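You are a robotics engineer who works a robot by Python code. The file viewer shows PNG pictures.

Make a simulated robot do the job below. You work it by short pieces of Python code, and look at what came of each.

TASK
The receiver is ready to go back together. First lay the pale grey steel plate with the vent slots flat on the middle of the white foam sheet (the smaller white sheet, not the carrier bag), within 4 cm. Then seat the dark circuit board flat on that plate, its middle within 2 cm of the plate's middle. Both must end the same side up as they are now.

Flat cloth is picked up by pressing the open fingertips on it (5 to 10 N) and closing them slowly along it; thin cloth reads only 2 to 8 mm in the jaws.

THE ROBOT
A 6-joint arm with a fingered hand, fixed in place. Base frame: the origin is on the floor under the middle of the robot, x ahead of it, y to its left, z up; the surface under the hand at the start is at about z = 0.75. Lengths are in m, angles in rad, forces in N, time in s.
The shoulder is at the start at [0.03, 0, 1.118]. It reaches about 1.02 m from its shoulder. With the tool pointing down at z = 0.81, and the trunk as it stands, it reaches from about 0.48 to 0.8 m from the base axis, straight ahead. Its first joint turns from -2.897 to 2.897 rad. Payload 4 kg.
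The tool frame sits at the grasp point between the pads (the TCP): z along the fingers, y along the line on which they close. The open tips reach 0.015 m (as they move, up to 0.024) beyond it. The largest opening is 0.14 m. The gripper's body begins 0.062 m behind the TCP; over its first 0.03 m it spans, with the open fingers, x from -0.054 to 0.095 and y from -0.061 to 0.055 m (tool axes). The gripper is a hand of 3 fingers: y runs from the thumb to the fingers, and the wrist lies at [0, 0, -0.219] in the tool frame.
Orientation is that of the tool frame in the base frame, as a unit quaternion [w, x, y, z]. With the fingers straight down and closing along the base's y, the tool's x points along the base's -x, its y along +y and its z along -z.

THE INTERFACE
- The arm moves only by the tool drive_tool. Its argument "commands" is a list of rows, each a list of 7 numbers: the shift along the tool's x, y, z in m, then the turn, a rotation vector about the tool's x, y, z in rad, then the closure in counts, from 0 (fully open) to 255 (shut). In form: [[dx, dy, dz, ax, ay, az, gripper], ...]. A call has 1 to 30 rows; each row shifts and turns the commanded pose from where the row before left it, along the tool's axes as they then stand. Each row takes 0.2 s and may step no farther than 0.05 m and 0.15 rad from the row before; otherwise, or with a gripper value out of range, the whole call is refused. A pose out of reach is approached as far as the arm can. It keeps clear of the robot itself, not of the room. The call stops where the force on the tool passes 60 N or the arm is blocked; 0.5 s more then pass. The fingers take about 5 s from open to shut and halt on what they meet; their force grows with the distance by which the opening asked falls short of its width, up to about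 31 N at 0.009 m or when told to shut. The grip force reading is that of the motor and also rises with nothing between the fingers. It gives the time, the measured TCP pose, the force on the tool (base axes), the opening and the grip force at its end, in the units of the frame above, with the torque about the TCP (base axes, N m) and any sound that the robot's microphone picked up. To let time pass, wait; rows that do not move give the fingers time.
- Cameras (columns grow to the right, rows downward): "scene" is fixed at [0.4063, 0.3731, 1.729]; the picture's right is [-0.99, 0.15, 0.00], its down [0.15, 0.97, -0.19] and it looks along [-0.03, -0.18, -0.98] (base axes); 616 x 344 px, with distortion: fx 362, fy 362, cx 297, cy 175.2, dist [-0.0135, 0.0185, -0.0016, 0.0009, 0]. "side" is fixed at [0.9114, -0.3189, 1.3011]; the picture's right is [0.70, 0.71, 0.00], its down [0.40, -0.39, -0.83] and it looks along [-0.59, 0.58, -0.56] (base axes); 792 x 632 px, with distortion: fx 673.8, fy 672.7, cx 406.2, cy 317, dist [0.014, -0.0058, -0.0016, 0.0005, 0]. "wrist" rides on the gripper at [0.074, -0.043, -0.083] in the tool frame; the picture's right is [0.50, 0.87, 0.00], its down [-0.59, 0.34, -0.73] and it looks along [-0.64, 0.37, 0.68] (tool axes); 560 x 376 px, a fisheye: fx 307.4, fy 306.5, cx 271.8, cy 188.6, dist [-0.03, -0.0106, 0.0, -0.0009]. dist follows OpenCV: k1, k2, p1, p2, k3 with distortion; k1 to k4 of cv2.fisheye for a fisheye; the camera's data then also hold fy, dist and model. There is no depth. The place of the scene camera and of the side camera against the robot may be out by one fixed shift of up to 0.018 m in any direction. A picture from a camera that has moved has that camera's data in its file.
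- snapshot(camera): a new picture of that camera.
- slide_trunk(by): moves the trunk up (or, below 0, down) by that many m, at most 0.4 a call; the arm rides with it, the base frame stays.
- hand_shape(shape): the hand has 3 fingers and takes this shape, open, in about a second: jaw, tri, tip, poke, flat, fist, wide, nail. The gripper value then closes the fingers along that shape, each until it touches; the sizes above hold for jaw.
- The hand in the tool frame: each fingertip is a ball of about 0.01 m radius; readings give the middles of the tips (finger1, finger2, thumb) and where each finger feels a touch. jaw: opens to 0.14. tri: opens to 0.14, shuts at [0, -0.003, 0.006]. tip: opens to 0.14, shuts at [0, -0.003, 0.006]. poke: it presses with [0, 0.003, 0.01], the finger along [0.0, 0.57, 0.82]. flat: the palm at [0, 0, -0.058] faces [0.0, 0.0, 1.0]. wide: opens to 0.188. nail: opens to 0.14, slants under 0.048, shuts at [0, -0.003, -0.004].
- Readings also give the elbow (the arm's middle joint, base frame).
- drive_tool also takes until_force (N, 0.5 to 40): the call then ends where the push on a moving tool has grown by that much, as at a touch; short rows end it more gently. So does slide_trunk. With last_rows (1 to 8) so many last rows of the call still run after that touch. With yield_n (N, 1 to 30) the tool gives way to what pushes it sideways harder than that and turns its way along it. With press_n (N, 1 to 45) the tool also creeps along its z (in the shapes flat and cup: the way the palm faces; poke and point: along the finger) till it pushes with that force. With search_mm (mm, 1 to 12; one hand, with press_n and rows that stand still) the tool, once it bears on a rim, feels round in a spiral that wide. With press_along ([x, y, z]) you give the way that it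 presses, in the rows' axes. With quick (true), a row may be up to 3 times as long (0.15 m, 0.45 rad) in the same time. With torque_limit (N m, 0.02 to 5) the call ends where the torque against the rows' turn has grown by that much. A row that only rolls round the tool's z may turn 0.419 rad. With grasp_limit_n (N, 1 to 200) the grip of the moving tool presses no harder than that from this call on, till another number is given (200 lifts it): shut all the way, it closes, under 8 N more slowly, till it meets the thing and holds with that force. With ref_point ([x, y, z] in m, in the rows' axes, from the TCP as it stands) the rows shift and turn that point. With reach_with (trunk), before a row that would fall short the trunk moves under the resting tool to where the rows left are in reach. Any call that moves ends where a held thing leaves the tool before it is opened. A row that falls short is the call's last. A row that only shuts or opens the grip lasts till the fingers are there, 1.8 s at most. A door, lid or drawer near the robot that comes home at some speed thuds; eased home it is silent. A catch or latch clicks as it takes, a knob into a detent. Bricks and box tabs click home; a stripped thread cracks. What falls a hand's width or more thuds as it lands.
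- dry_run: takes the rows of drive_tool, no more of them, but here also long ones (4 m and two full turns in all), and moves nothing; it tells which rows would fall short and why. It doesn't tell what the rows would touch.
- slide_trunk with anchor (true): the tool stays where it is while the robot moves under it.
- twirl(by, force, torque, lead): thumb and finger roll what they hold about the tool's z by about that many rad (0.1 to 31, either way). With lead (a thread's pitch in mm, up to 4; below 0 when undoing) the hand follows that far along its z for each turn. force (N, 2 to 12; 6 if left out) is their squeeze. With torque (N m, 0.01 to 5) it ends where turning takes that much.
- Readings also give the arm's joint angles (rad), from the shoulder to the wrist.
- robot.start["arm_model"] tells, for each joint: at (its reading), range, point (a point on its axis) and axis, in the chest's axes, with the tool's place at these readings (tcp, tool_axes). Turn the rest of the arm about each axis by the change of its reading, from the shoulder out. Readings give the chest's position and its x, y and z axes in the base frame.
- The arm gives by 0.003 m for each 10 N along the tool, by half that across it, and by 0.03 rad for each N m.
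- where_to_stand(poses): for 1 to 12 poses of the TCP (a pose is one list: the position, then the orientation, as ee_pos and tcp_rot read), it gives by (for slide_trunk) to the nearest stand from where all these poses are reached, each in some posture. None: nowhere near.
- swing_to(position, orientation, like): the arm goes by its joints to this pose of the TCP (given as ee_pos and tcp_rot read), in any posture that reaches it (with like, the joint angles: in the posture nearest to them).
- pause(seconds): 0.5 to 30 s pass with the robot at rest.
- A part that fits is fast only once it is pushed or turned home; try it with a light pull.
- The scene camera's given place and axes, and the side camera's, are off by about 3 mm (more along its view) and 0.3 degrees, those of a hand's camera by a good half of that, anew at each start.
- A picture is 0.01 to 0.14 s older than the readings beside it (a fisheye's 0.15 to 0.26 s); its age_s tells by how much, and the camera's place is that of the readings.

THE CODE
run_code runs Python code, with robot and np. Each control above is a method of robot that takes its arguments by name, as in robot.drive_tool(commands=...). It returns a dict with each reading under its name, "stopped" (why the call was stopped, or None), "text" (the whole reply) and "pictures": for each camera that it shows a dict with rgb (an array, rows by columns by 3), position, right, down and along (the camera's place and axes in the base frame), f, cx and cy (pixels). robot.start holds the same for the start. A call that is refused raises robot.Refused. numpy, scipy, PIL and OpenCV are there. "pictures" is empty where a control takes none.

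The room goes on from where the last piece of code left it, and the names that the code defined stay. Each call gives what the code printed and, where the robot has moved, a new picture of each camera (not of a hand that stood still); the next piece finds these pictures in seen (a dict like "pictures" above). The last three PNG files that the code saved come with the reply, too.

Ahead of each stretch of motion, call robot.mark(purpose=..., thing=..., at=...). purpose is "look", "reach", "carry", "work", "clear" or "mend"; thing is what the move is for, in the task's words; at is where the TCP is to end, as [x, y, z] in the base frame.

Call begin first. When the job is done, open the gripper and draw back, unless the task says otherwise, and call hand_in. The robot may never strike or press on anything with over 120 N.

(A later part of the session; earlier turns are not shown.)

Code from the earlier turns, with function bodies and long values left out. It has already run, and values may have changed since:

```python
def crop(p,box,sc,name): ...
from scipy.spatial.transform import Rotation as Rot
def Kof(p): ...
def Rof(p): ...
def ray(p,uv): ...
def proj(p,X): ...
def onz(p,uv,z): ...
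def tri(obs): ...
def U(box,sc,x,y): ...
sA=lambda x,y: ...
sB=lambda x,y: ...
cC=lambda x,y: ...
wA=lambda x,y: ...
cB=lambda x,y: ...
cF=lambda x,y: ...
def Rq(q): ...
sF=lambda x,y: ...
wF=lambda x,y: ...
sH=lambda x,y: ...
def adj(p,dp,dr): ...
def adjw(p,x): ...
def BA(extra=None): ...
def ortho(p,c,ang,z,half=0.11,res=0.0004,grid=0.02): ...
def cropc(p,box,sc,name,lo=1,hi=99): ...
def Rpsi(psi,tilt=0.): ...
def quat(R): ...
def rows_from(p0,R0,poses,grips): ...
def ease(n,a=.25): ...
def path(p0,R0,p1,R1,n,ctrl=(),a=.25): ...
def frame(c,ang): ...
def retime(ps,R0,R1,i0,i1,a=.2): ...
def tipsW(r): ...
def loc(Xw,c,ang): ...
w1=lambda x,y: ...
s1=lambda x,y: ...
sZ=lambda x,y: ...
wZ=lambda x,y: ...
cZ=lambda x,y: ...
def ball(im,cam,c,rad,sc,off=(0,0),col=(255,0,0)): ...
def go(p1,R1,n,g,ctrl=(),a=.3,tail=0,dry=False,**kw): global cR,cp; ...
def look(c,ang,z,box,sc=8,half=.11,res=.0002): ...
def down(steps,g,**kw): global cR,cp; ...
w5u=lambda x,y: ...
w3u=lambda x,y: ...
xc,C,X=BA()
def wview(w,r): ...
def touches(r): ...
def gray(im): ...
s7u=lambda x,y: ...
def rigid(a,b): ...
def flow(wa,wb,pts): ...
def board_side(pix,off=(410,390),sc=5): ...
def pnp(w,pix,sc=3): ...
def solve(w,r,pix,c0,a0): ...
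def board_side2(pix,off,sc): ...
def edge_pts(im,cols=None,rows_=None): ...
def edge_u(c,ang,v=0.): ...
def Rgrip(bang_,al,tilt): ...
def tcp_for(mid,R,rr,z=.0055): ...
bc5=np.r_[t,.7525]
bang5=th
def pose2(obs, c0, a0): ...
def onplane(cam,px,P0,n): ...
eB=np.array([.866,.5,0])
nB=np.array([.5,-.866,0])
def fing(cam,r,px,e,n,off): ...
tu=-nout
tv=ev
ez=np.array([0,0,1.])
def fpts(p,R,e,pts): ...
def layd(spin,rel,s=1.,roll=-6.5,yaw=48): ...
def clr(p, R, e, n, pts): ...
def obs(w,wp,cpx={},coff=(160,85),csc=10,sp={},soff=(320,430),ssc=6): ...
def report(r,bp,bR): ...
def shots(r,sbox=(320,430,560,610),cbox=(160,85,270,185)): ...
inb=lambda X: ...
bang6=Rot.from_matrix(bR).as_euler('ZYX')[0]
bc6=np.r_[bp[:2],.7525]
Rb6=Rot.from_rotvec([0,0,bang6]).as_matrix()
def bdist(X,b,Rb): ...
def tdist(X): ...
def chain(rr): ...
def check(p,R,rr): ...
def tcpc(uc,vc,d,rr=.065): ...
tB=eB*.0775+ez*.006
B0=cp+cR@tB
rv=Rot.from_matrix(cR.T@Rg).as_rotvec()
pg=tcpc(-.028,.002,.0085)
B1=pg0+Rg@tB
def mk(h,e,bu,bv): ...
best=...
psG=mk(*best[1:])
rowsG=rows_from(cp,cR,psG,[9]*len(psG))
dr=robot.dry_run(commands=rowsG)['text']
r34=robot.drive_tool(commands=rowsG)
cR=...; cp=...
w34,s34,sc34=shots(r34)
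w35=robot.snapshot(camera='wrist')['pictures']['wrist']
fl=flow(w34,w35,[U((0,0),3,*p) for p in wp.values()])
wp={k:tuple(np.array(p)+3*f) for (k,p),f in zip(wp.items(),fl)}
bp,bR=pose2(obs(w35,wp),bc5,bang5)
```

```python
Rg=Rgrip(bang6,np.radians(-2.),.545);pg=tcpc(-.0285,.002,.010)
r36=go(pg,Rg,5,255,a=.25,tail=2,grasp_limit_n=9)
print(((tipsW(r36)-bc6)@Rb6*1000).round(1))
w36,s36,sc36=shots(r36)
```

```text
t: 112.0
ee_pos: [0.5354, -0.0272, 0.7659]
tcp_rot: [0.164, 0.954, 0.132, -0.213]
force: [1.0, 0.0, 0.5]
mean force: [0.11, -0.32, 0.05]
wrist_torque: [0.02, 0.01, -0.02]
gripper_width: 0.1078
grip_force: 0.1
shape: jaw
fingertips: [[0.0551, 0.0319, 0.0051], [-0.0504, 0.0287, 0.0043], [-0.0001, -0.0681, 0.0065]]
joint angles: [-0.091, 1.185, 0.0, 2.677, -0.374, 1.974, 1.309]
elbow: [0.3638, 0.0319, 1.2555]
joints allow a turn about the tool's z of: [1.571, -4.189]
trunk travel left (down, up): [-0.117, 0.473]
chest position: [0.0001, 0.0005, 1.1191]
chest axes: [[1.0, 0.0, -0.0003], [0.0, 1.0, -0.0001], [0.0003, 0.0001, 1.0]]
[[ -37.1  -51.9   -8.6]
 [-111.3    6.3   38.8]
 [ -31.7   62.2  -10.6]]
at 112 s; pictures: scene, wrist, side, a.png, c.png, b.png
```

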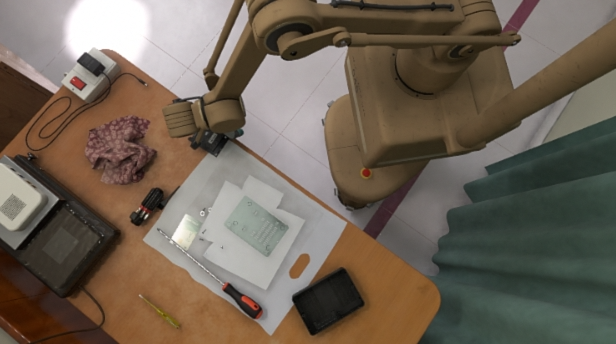

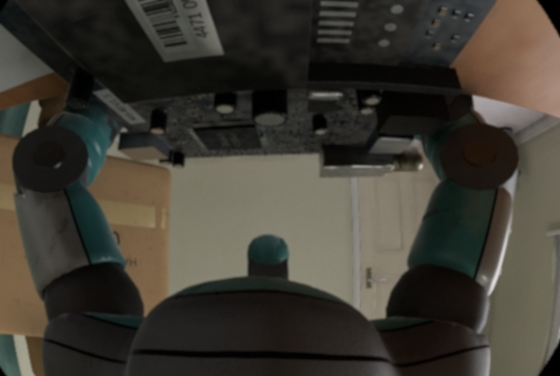

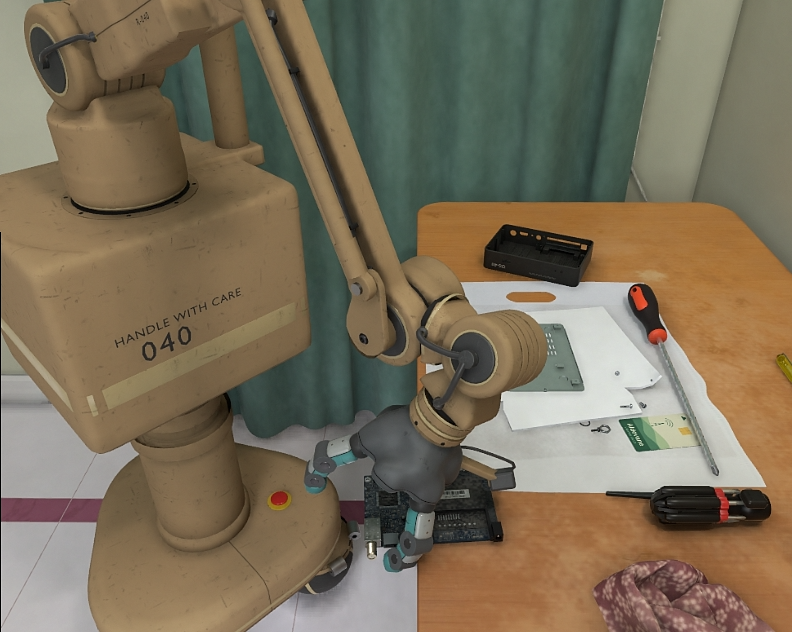

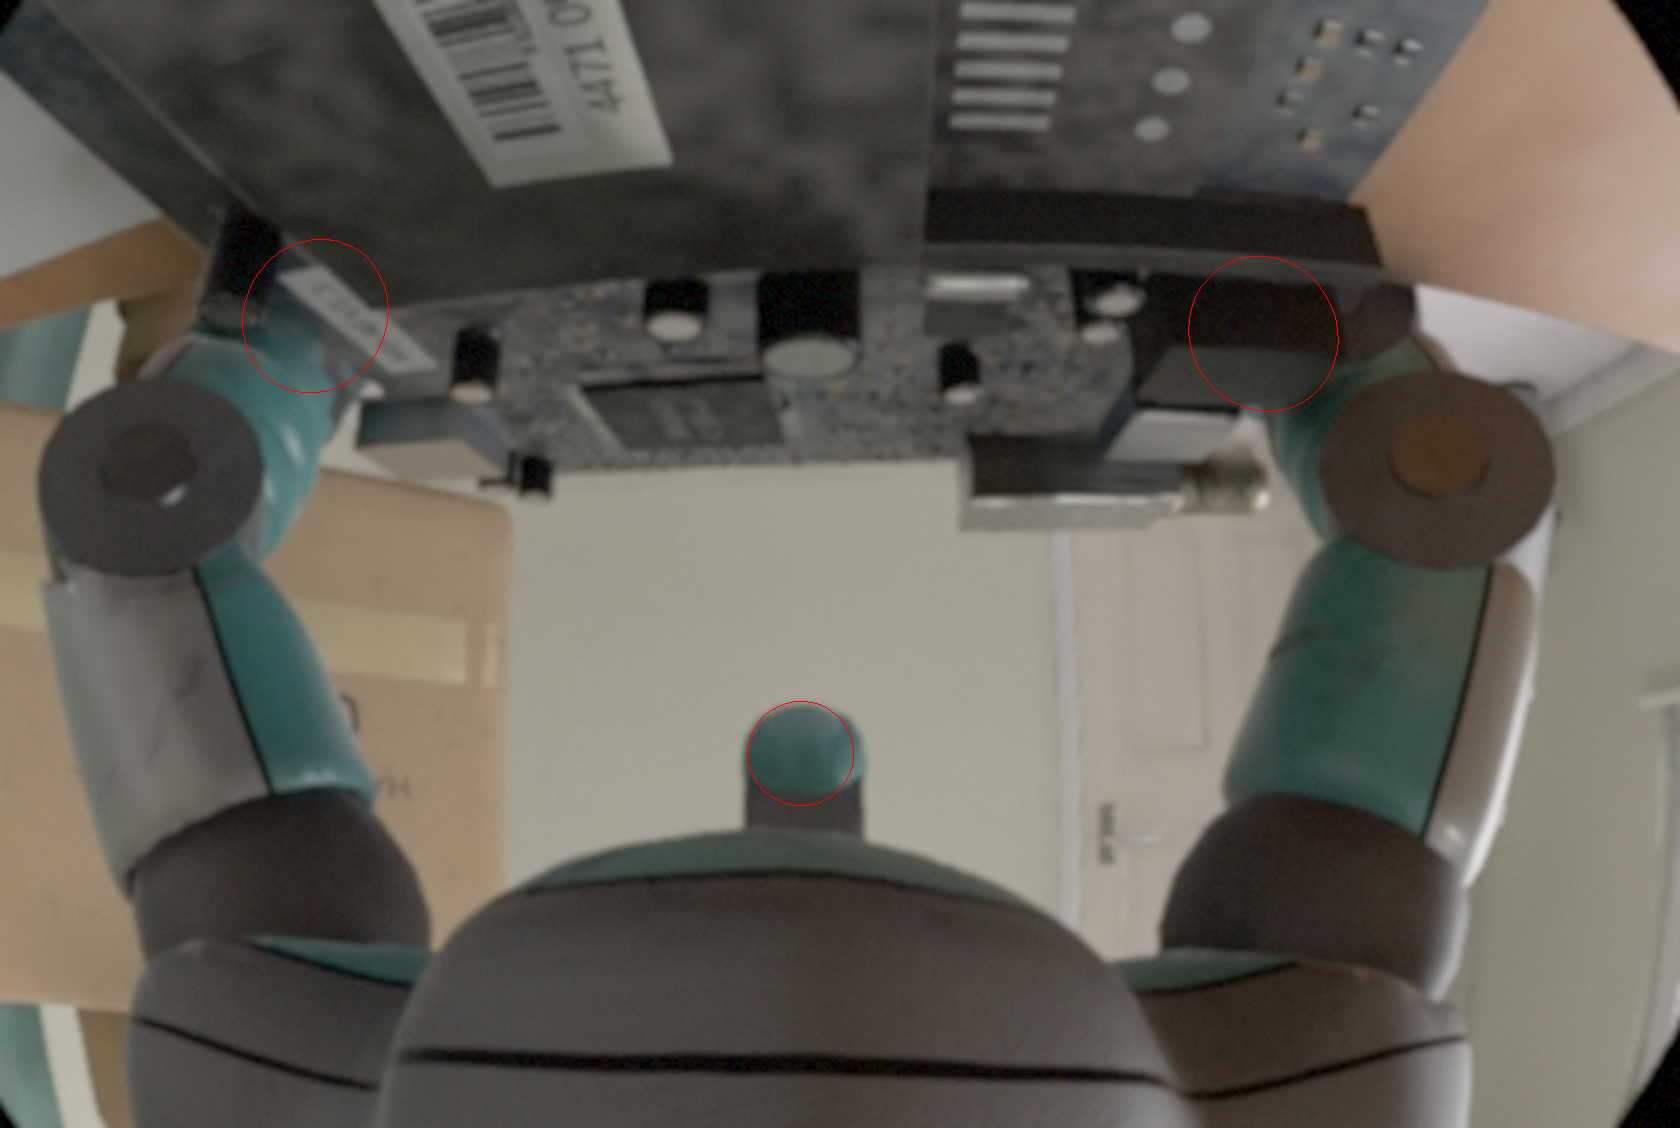

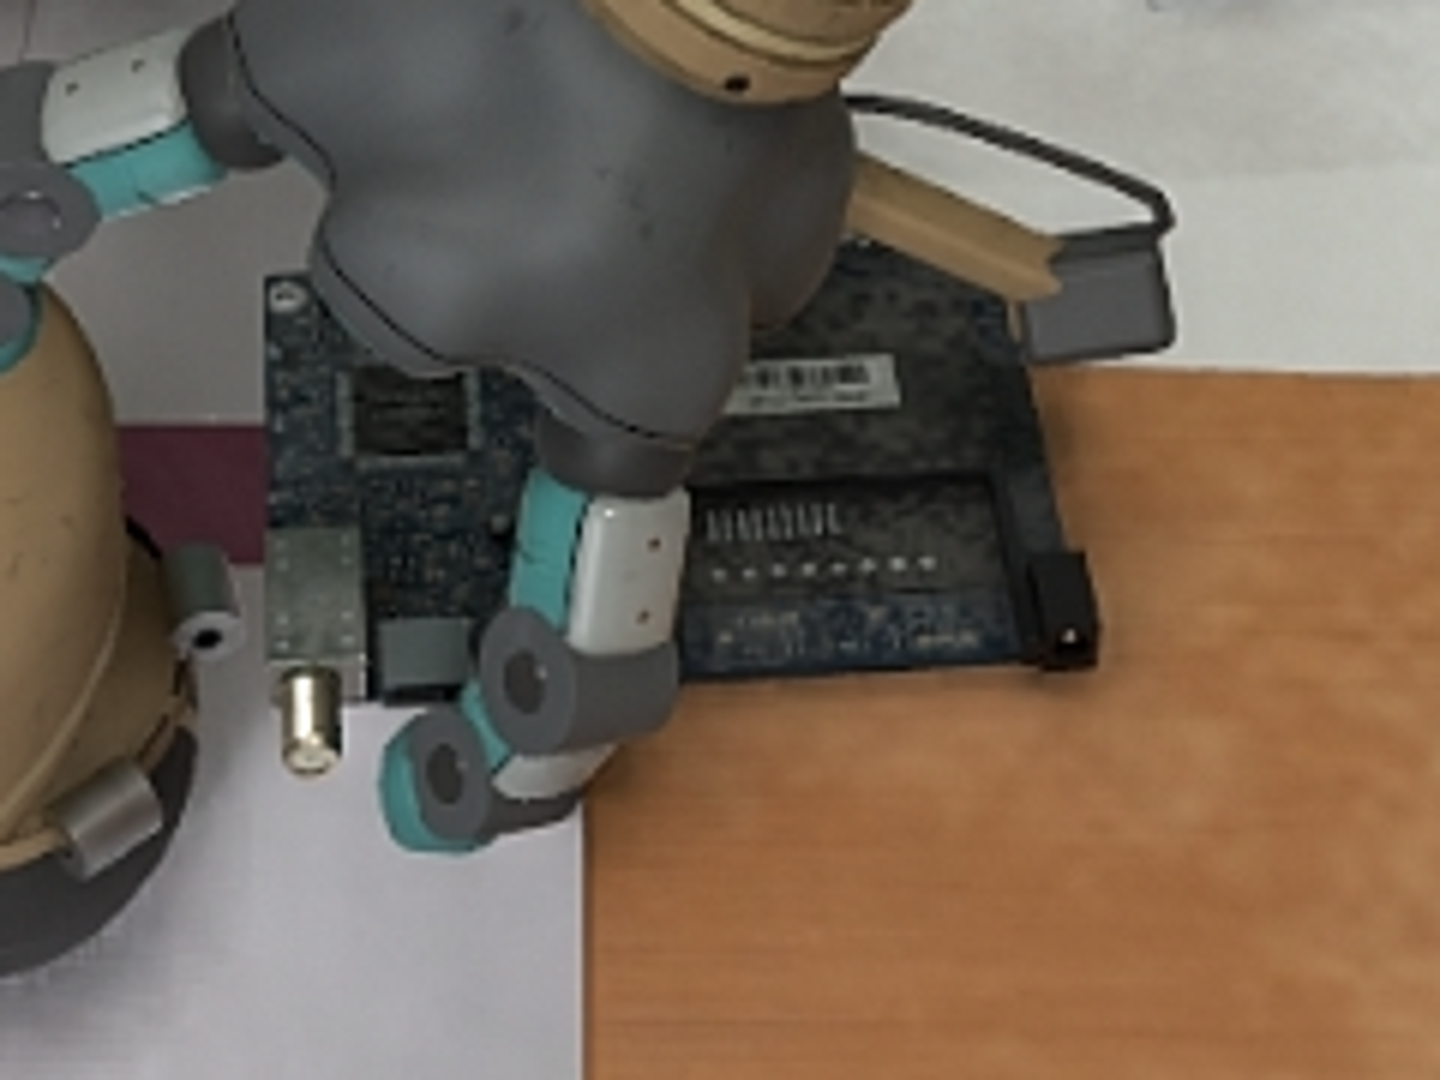

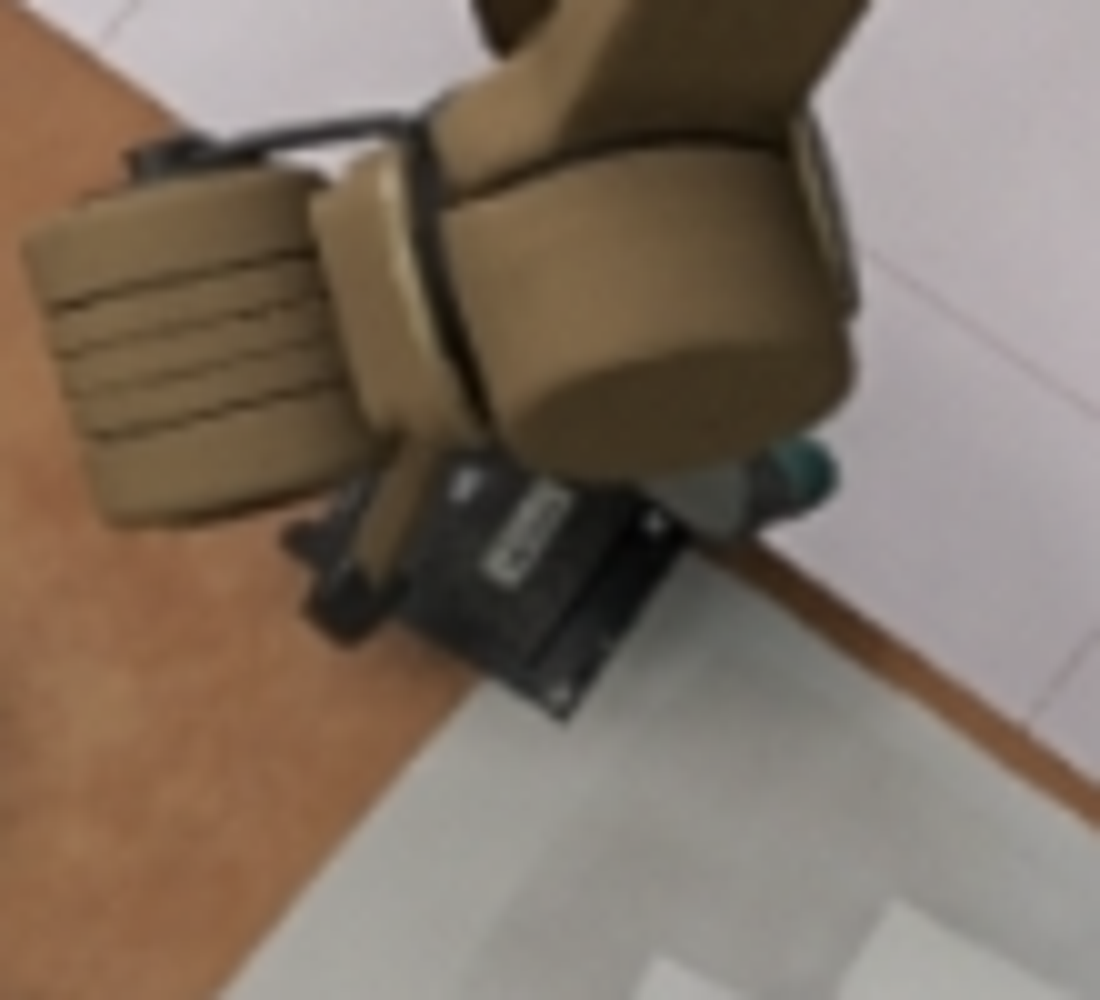

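```python
r37=robot.drive_tool(commands=[[0,0,0,0,0,0,255]]*2);print(r37['text'])
print(((tipsW(r37)-bc6)@Rb6*1000).round(1))
w37,s37,sc37=shots(r37)
```

```text
t: 112.9
ee_pos: [0.5354, -0.0272, 0.7659]
tcp_rot: [0.164, 0.954, 0.132, -0.213]
force: [-0.7, 1.0, 0.4]
mean force: [0.21, 0.04, 0.08]
wrist_torque: [0.0, 0.01, -0.03]
gripper_width: 0.1022
grip_force: 0.0
shape: jaw
fingertips: [[0.0551, 0.0319, 0.0051], [-0.0411, 0.0235, 0.0059], [-0.0001, -0.0681, 0.0065]]
joint angles: [-0.091, 1.185, 0.0, 2.677, -0.374, 1.974, 1.309]
elbow: [0.3638, 0.0319, 1.2555]
joints allow a turn about the tool's z of: [1.571, -4.189]
trunk travel left (down, up): [-0.117, 0.473]
chest position: [0.0001, 0.0005, 1.1191]
chest axes: [[1.0, 0.0, -0.0003], [0.0, 1.0, -0.0001], [0.0003, 0.0001, 1.0]]
[[ -37.1  -51.9   -8.6]
 [-103.1    5.9   31.9]
 [ -31.7   62.2  -10.6]]
at 113 s; pictures: scene, wrist, side, a.png, c.png, b.png
```

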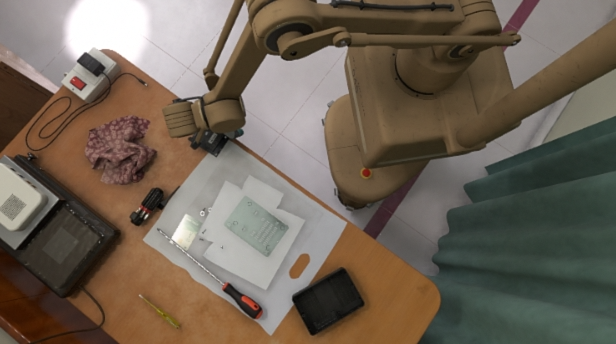

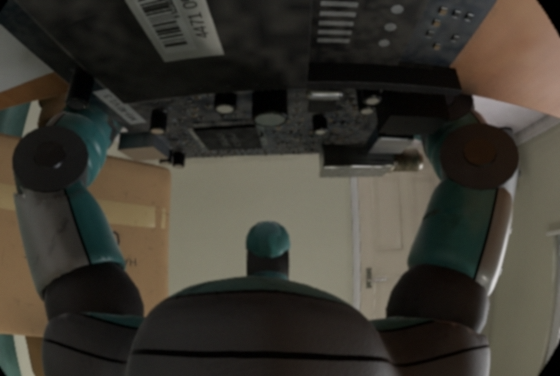

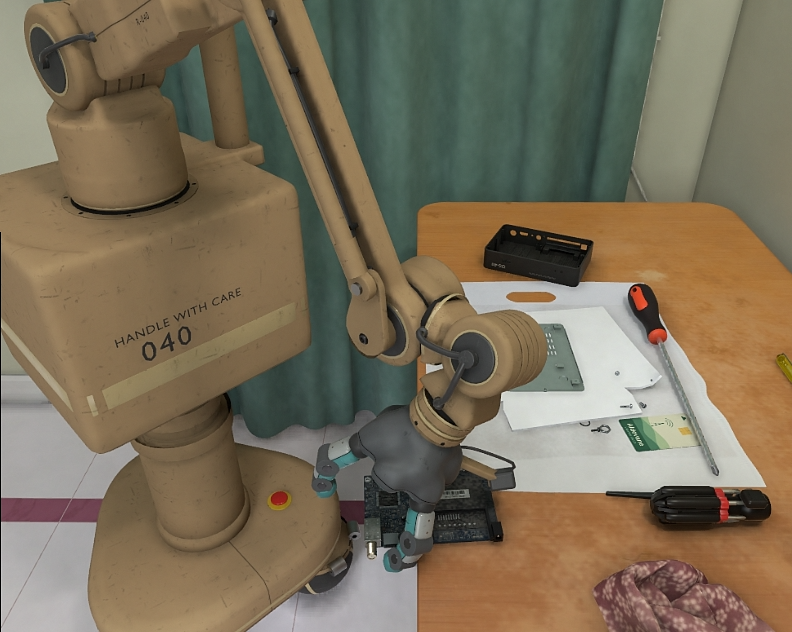

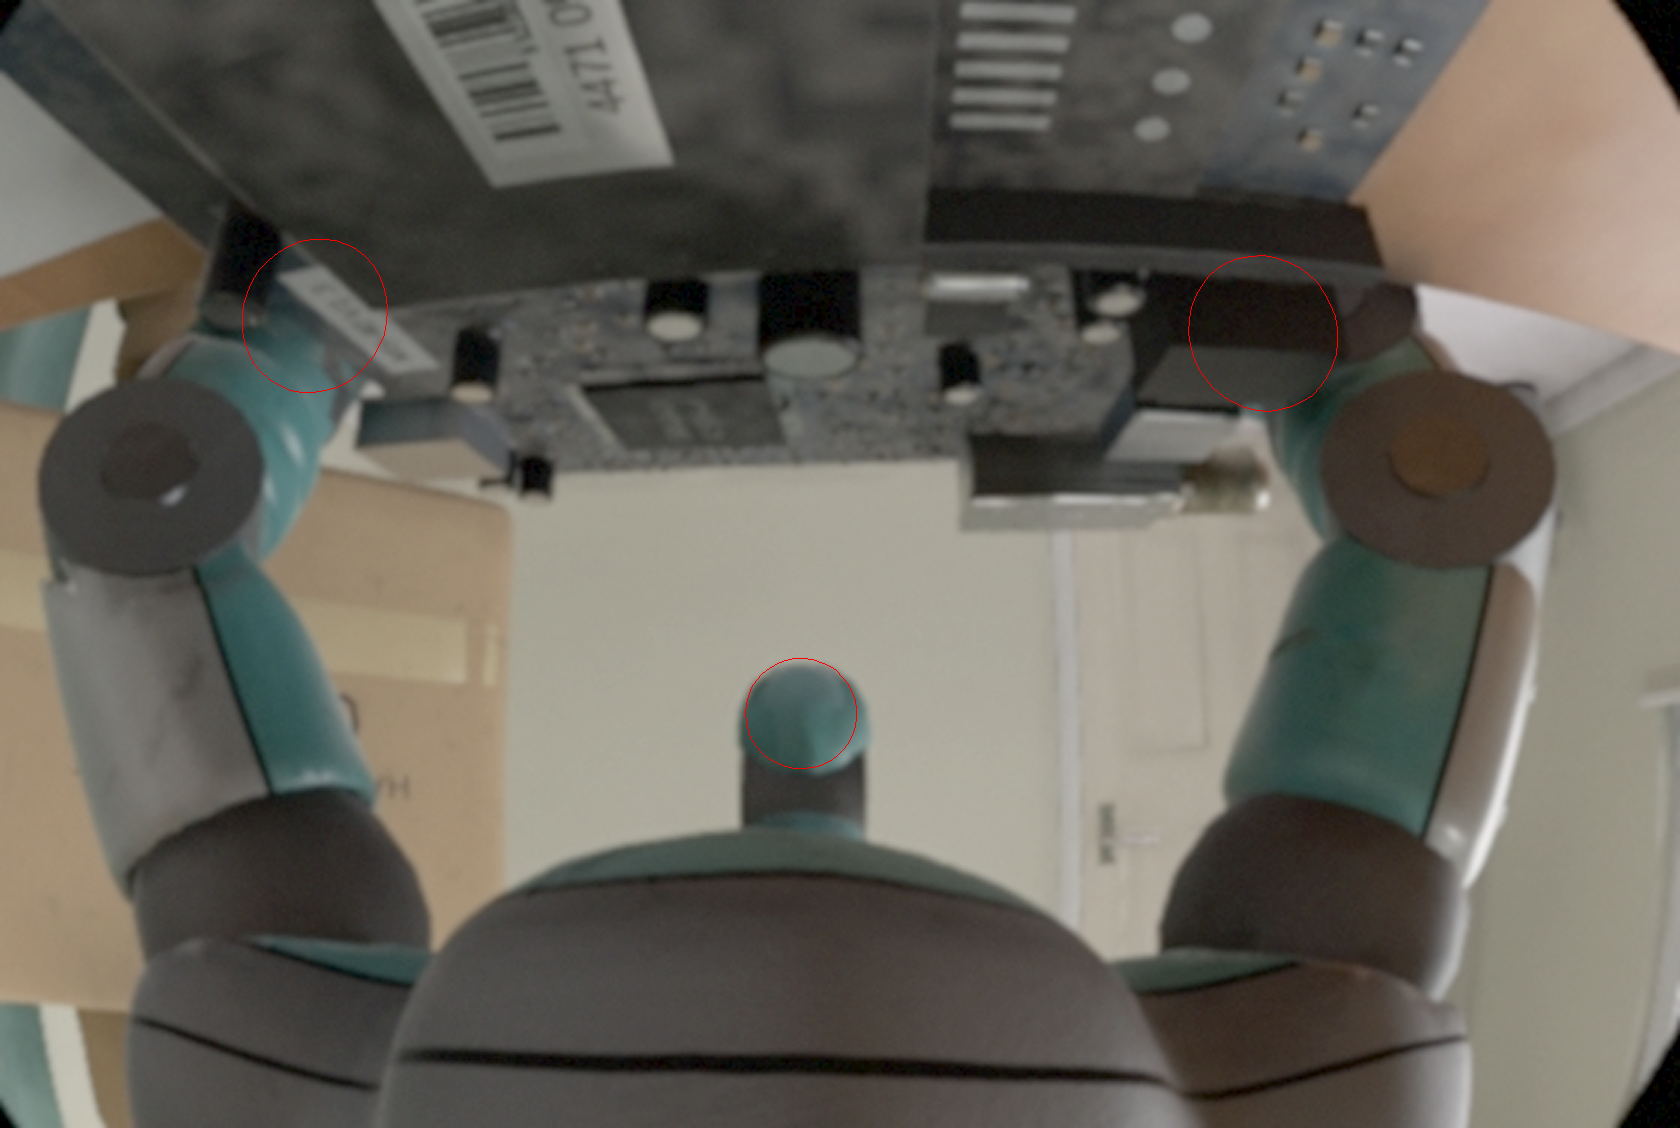

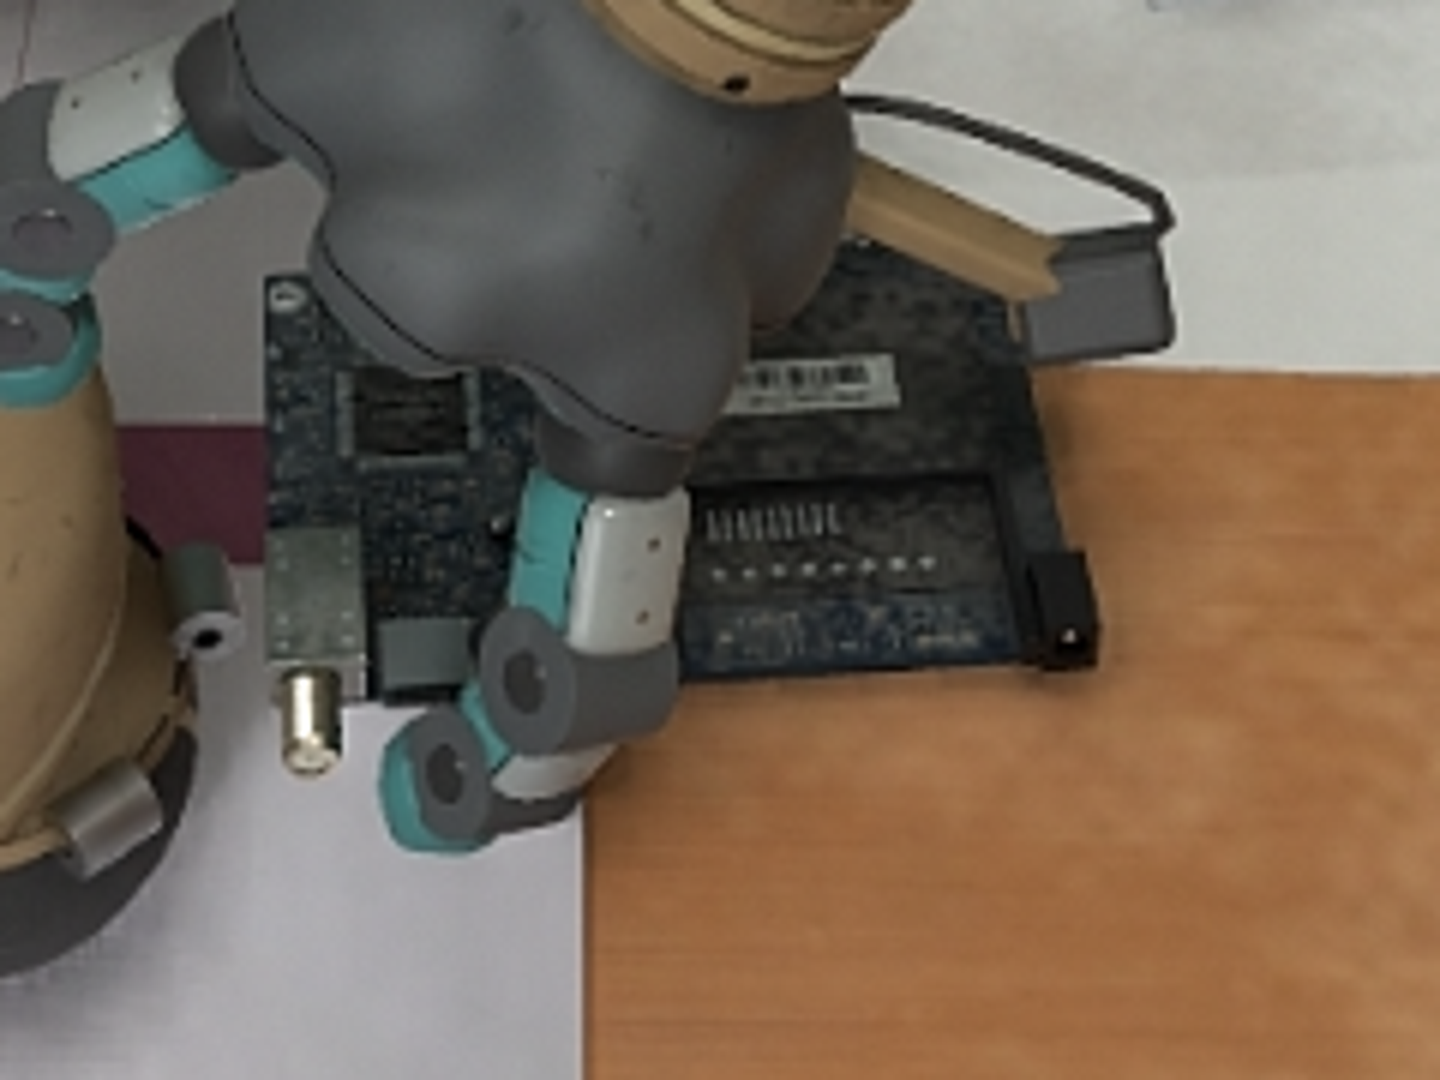

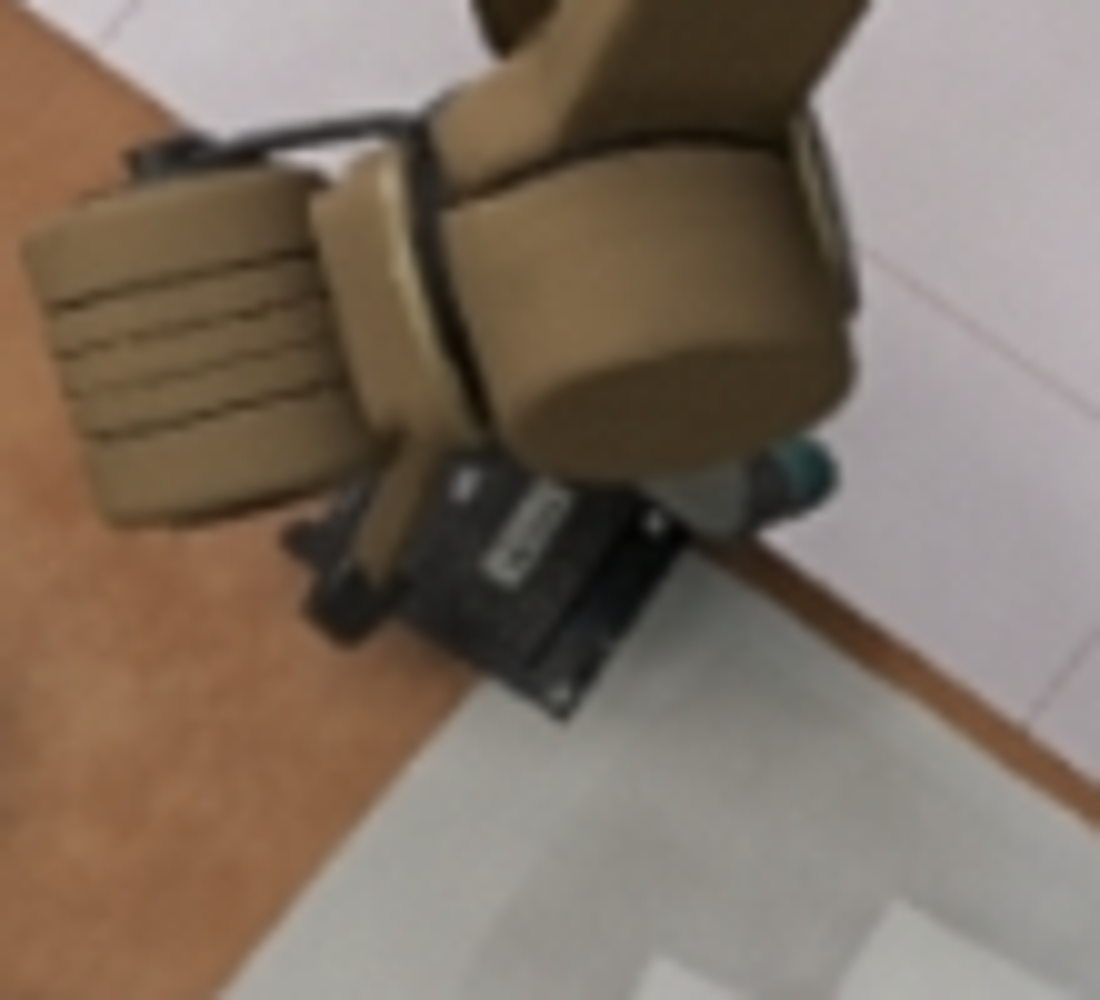

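```python
r38=robot.pause(seconds=3.6);print(r38['text'])
print(((tipsW(r38)-bc6)@Rb6*1000).round(1))
w38,s38,sc38=shots(r38)
```

```text
t: 116.5
ee_pos: [0.5354, -0.0273, 0.7658]
tcp_rot: [0.164, 0.954, 0.132, -0.213]
force: [-0.1, 1.3, 0.1]
mean force: [0.15, 0.05, -0.07]
wrist_torque: [-0.05, 0.01, 0.01]
gripper_width: 0.075
grip_force: 8.4
shape: jaw
fingertips: [[0.0502, 0.0285, 0.0066], [0.0009, -0.0004, -0.002], [0.0003, -0.0635, 0.0061]]
touch: [[0.0507, 0.0255, -0.0078], -, [0.0037, -0.0576, -0.0062]]
joint angles: [-0.091, 1.187, 0.0, 2.677, -0.374, 1.974, 1.309]
elbow: [0.3638, 0.0319, 1.2555]
trunk travel left (down, up): [-0.117, 0.473]
chest position: [0.0001, 0.0005, 1.1191]
chest axes: [[1.0, 0.0, -0.0004], [0.0, 1.0, -0.0001], [0.0004, 0.0001, 1.0]]
[[-39.9 -46.5  -8.6]
 [-57.8   3.9  13.5]
 [-33.4  58.   -9.4]]
at 116 s; pictures: scene, wrist, side, a.png, c.png, b.png
```

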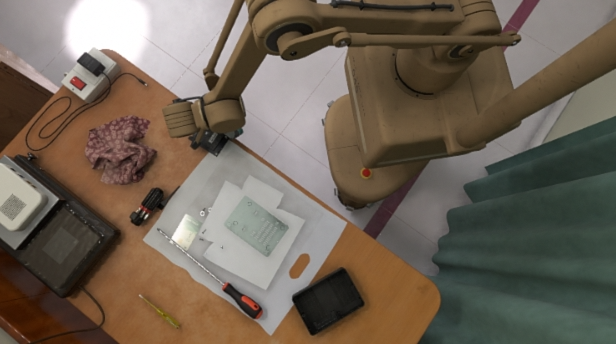

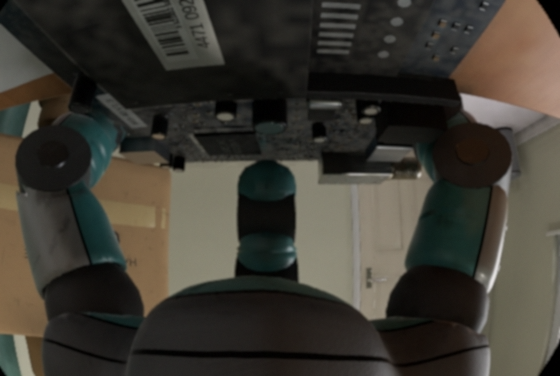

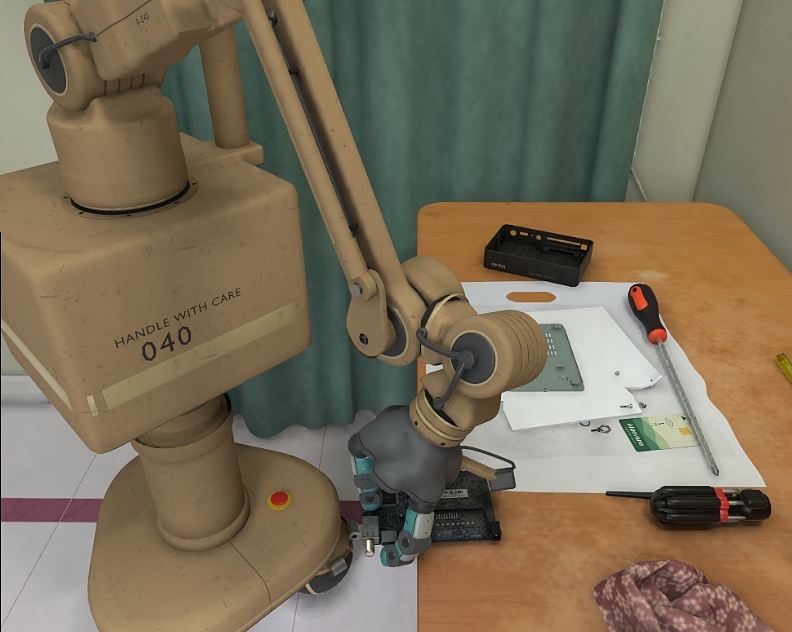

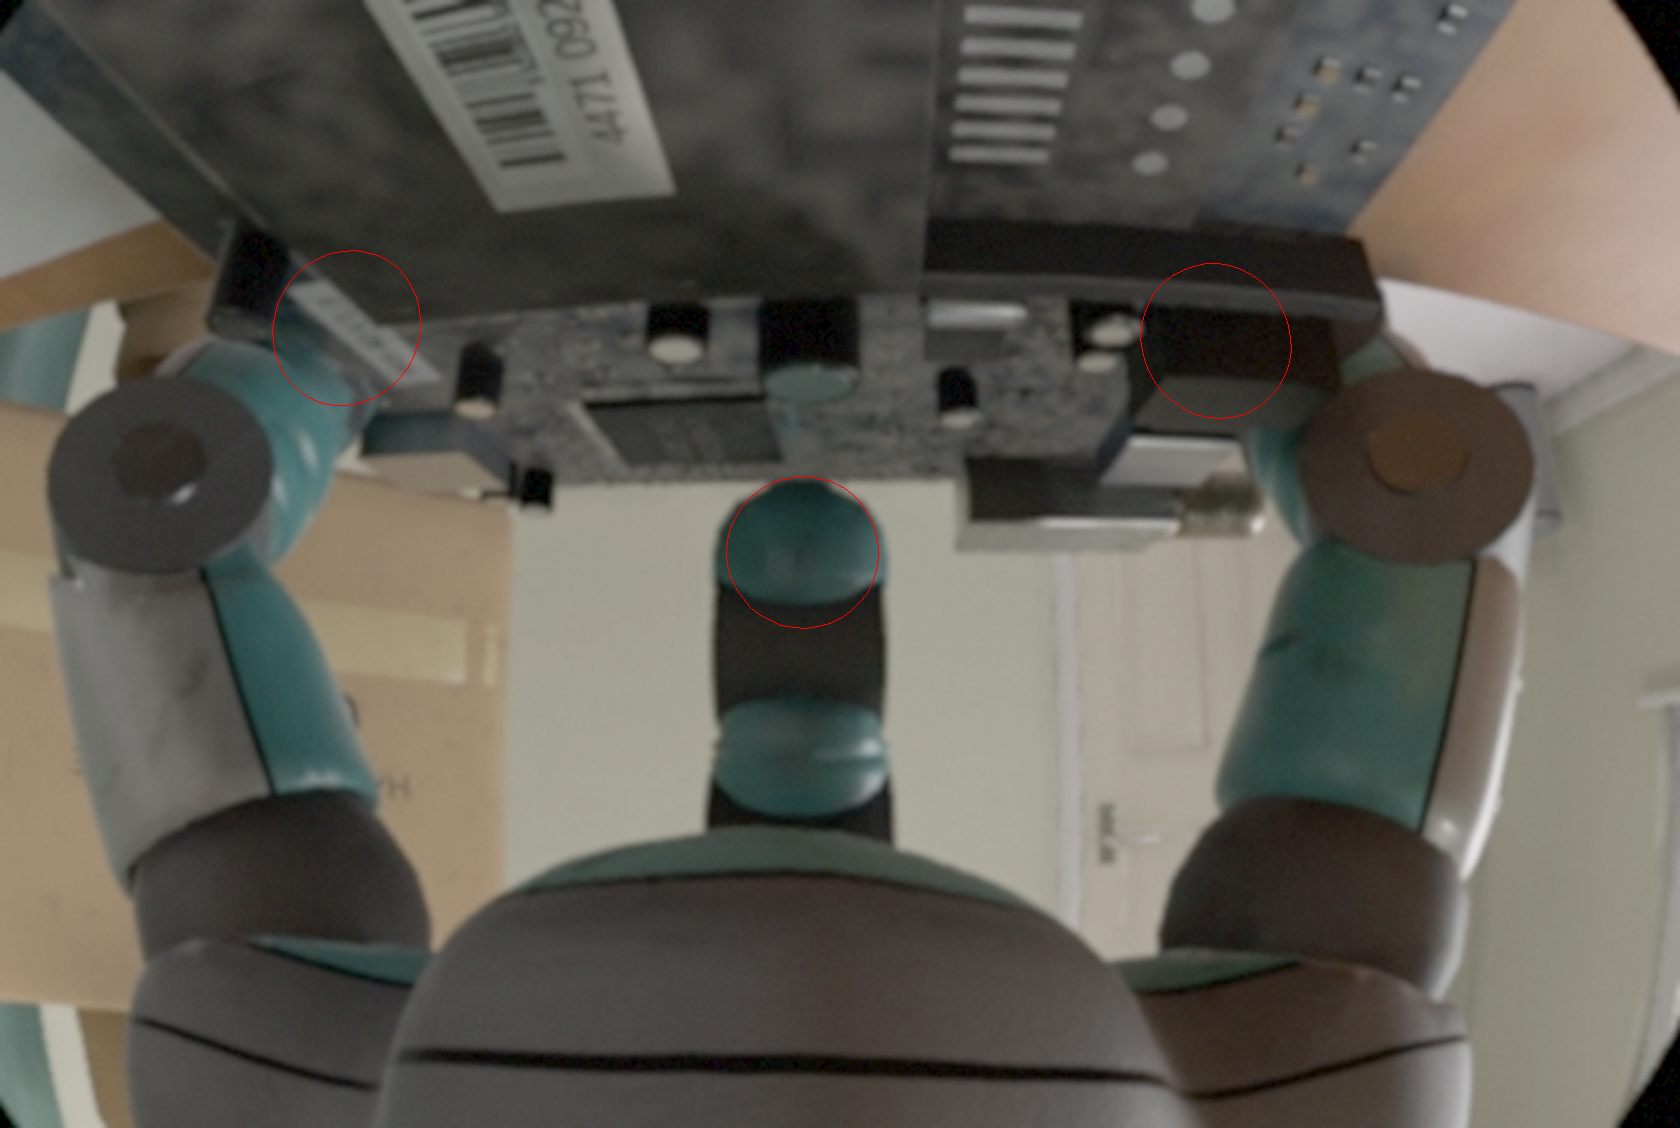

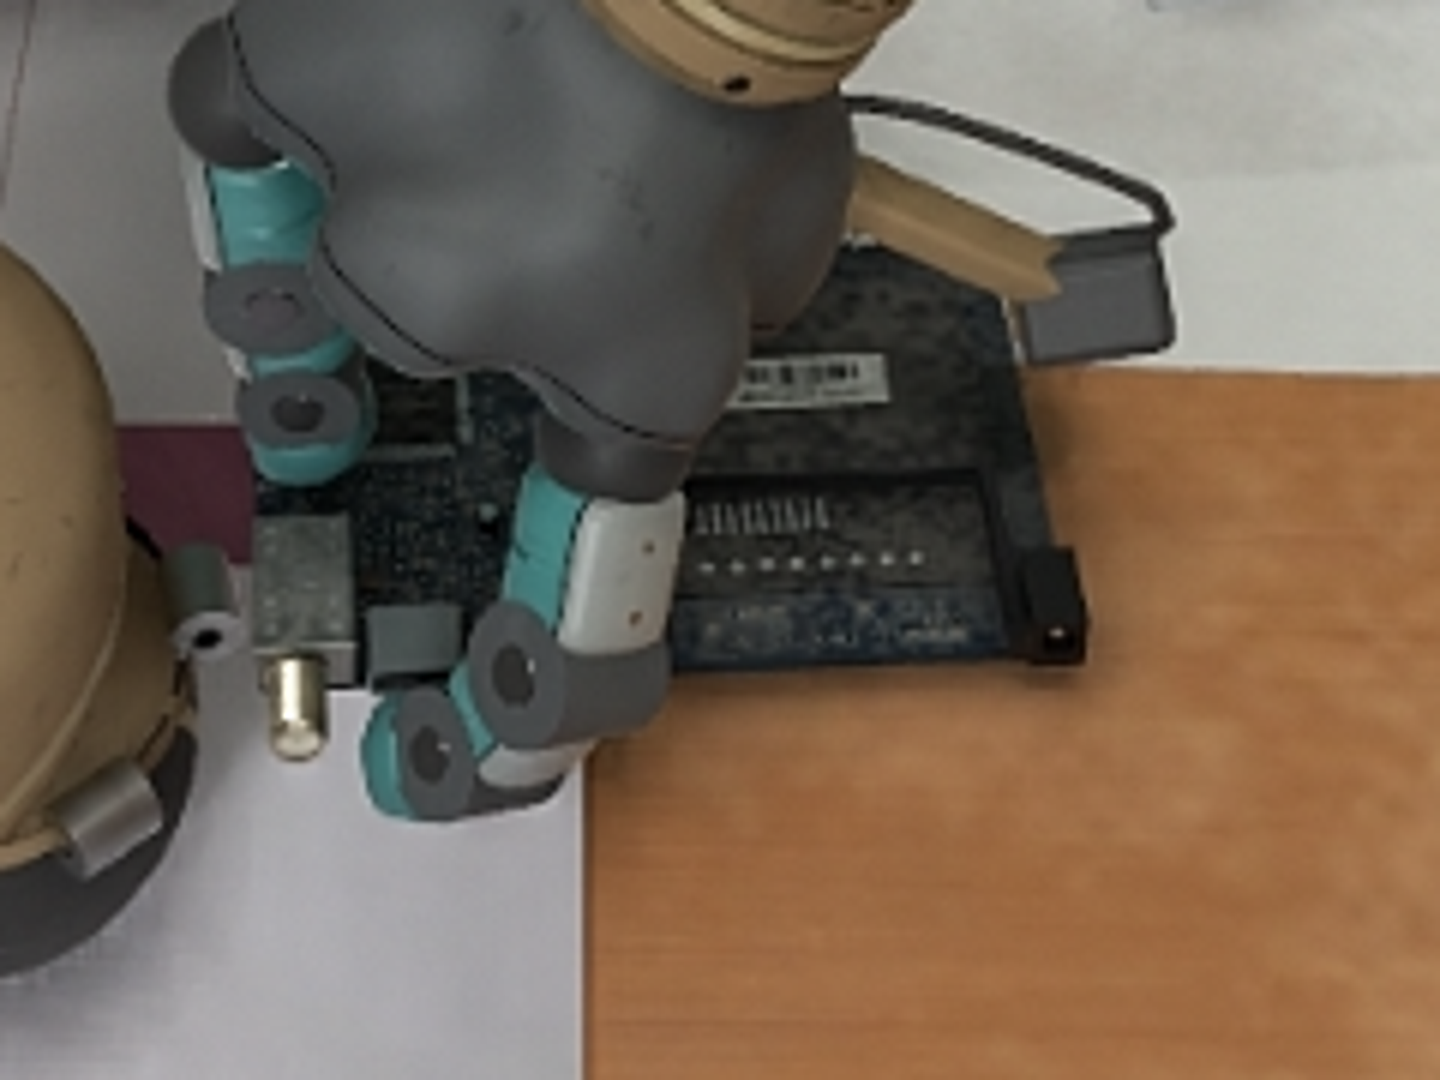

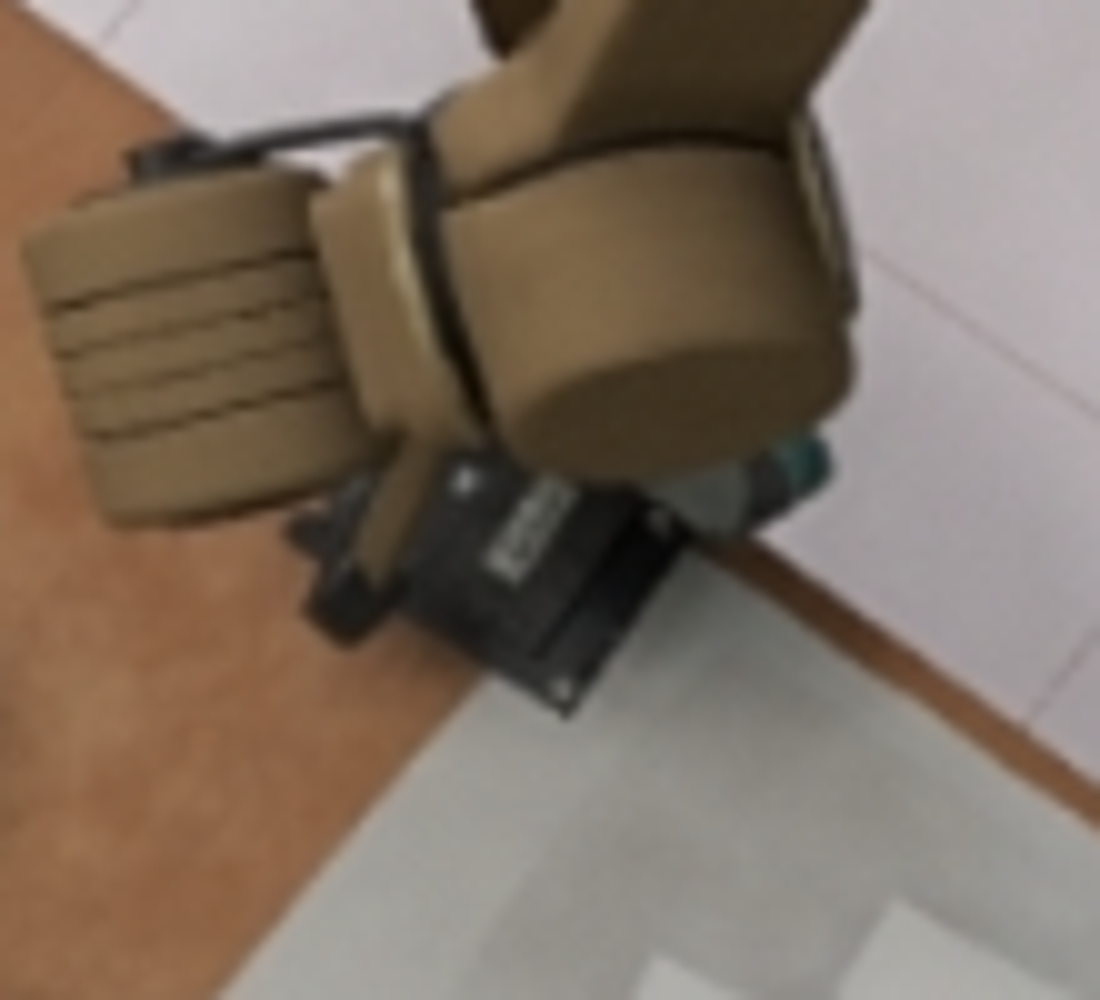

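```python
wp38={'bcap':(810,383),'cap2':(243,322),'dot1':(1151,163),'bchip':(690,434),'usb':(435,471),'hdmi':(1166,460),'rf':(1062,534)}
sp={'dot1':(706,567),'dot8':(917,558),'rf':(303,583)};cpx={'bh2':(561,688)}
bp,bR=pose2(obs(w38,wp38),bc5,bang5);report(r38,bp,bR)
bp,bR=pose2(obs(w38,wp38,cpx,sp=sp),bc5,bang5);report(r38,bp,bR)
print(cp,r38['ee_pos'],w38['position']-cR@[.074,-.043,-.083],Rot.from_matrix(cR.T@Rq(r38['tcp_rot'])).as_rotvec())
print(flow(w38,seen['wrist'],[U((0,0),3,*p) for p in wp38.values()]).round(2).tolist())
```

```text
board [0.5733 0.0129 0.754 ] yaw,pitch,roll [49.44  0.92 -0.17] rms 0.71
 tips [[-36.7, -48.3, -9.8], [-53.5, 2.4, 12.1], [-27.3, 55.9, -10.1]]
 touch [[-27.6, -46.6, 1.6], None, [-21.5, 48.7, 0.4]]
 corners (table frame) [[-74.4, -35.5, 753.6], [-80.7, 55.7, 753.3], [52.6, 65.0, 751.2], [59.0, -26.3, 751.4]] centre [[-10.9  14.7 754. ]]
board [0.5736 0.0133 0.7542] yaw,pitch,roll [49.66  0.76 -0.34] rms 1.05
 tips [[-37.4, -48.2, -10.1], [-54.0, 2.5, 12.1], [-27.6, 56.0, -10.1]]
 touch [[-28.3, -46.6, 1.3], None, [-21.8, 48.7, 0.4]]
 corners (table frame) [[-73.7, -35.7, 753.8], [-80.4, 55.6, 753.2], [52.9, 65.4, 751.5], [59.7, -25.9, 752.0]] centre [[-10.4  14.8 754.2]]
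[ 0.5368 -0.0272  0.7657] [0.5354, -0.0273, 0.7658] [ 0.5367 -0.0281  0.7661] [ 0.0034 -0.0012  0.0009]
[[-0.20999999344348907, -0.12999999523162842], [0.20000000298023224, -0.25999999046325684], [-0.05000000074505806, -0.0], [-0.019999999552965164, -0.5199999809265137], [-0.5799999833106995, -0.3799999952316284], [-0.7900000214576721, -0.029999999329447746], [-0.8299999833106995, -0.10999999940395355]]
at 116 s; pictures: none, as the robot has not moved
```

```python
robot.mark(purpose='carry',thing='dark circuit board',at=[0.541,0.268,0.790])
r39=go(cp+ez*.016+tu*.008,cR,6,255,a=.4)
w39,s39,sc39=shots(r39)
fl=flow(w38,w39,[U((0,0),3,*p) for p in wp38.values()]);print(fl.round(2).tolist())
wp39={k:tuple(np.array(p)+3*f) for (k,p),f in zip(wp38.items(),fl)}
bp,bR=pose2(obs(w39,wp39),bc5,bang5);report(r39,bp,bR)
```

```text
t: 118.2
ee_pos: [0.5405, -0.0215, 0.7816]
tcp_rot: [0.165, 0.954, 0.132, -0.212]
force: [-0.5, 0.0, -0.6]
wrist_torque: [-0.04, 0.04, 0.01]
gripper_width: 0.0716
grip_force: 9.1
shape: jaw
fingertips: [[0.0502, 0.0293, 0.0057], [0.0029, -0.0007, -0.0031], [0.0003, -0.0626, 0.0059]]
touch: [[0.0512, 0.0251, -0.009], [0.0071, -0.0047, 0.0039], [0.0049, -0.0569, -0.0054]]
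joint angles: [-0.099, 1.154, 0.0, 2.646, -0.372, 1.977, 1.318]
elbow: [0.3629, 0.0329, 1.2643]
joints allow a turn about the tool's z of: [1.571, -4.189]
trunk travel left (down, up): [-0.117, 0.473]
chest position: [0.0001, 0.0005, 1.1191]
chest axes: [[1.0, 0.0, -0.0004], [0.0, 1.0, -0.0001], [0.0004, 0.0001, 1.0]]
[[0.8299999833106995, 3.299999952316284], [2.2200000286102295, 1.2000000476837158], [0.7599999904632568, 3.809999942779541], [1.149999976158142, 2.690000057220459], [-4.659999847412109, 1.1699999570846558], [-0.8399999737739563, 5.110000133514404], [4.610000133514404, 3.859999895095825]]
board [0.5778 0.0188 0.7691] yaw,pitch,roll [49.27  1.65 -0.77] rms 1.95
 tips [[-36.1, -49.6, -9.0], [-51.3, 0.7, 12.2], [-27.4, 54.6, -9.0]]
 touch [[-26.1, -47.3, 2.4], [-49.8, 2.1, 3.4], [-21.3, 46.8, 0.2]]
 corners (table frame) [[-67.1, -34.4, 770.0], [-73.2, 56.9, 768.7], [60.2, 65.8, 764.9], [66.3, -25.5, 766.1]] centre [[ -3.5  15.6 769. ]]
at 118 s; pictures: scene, wrist, side, a.png, c.png, b.png
```

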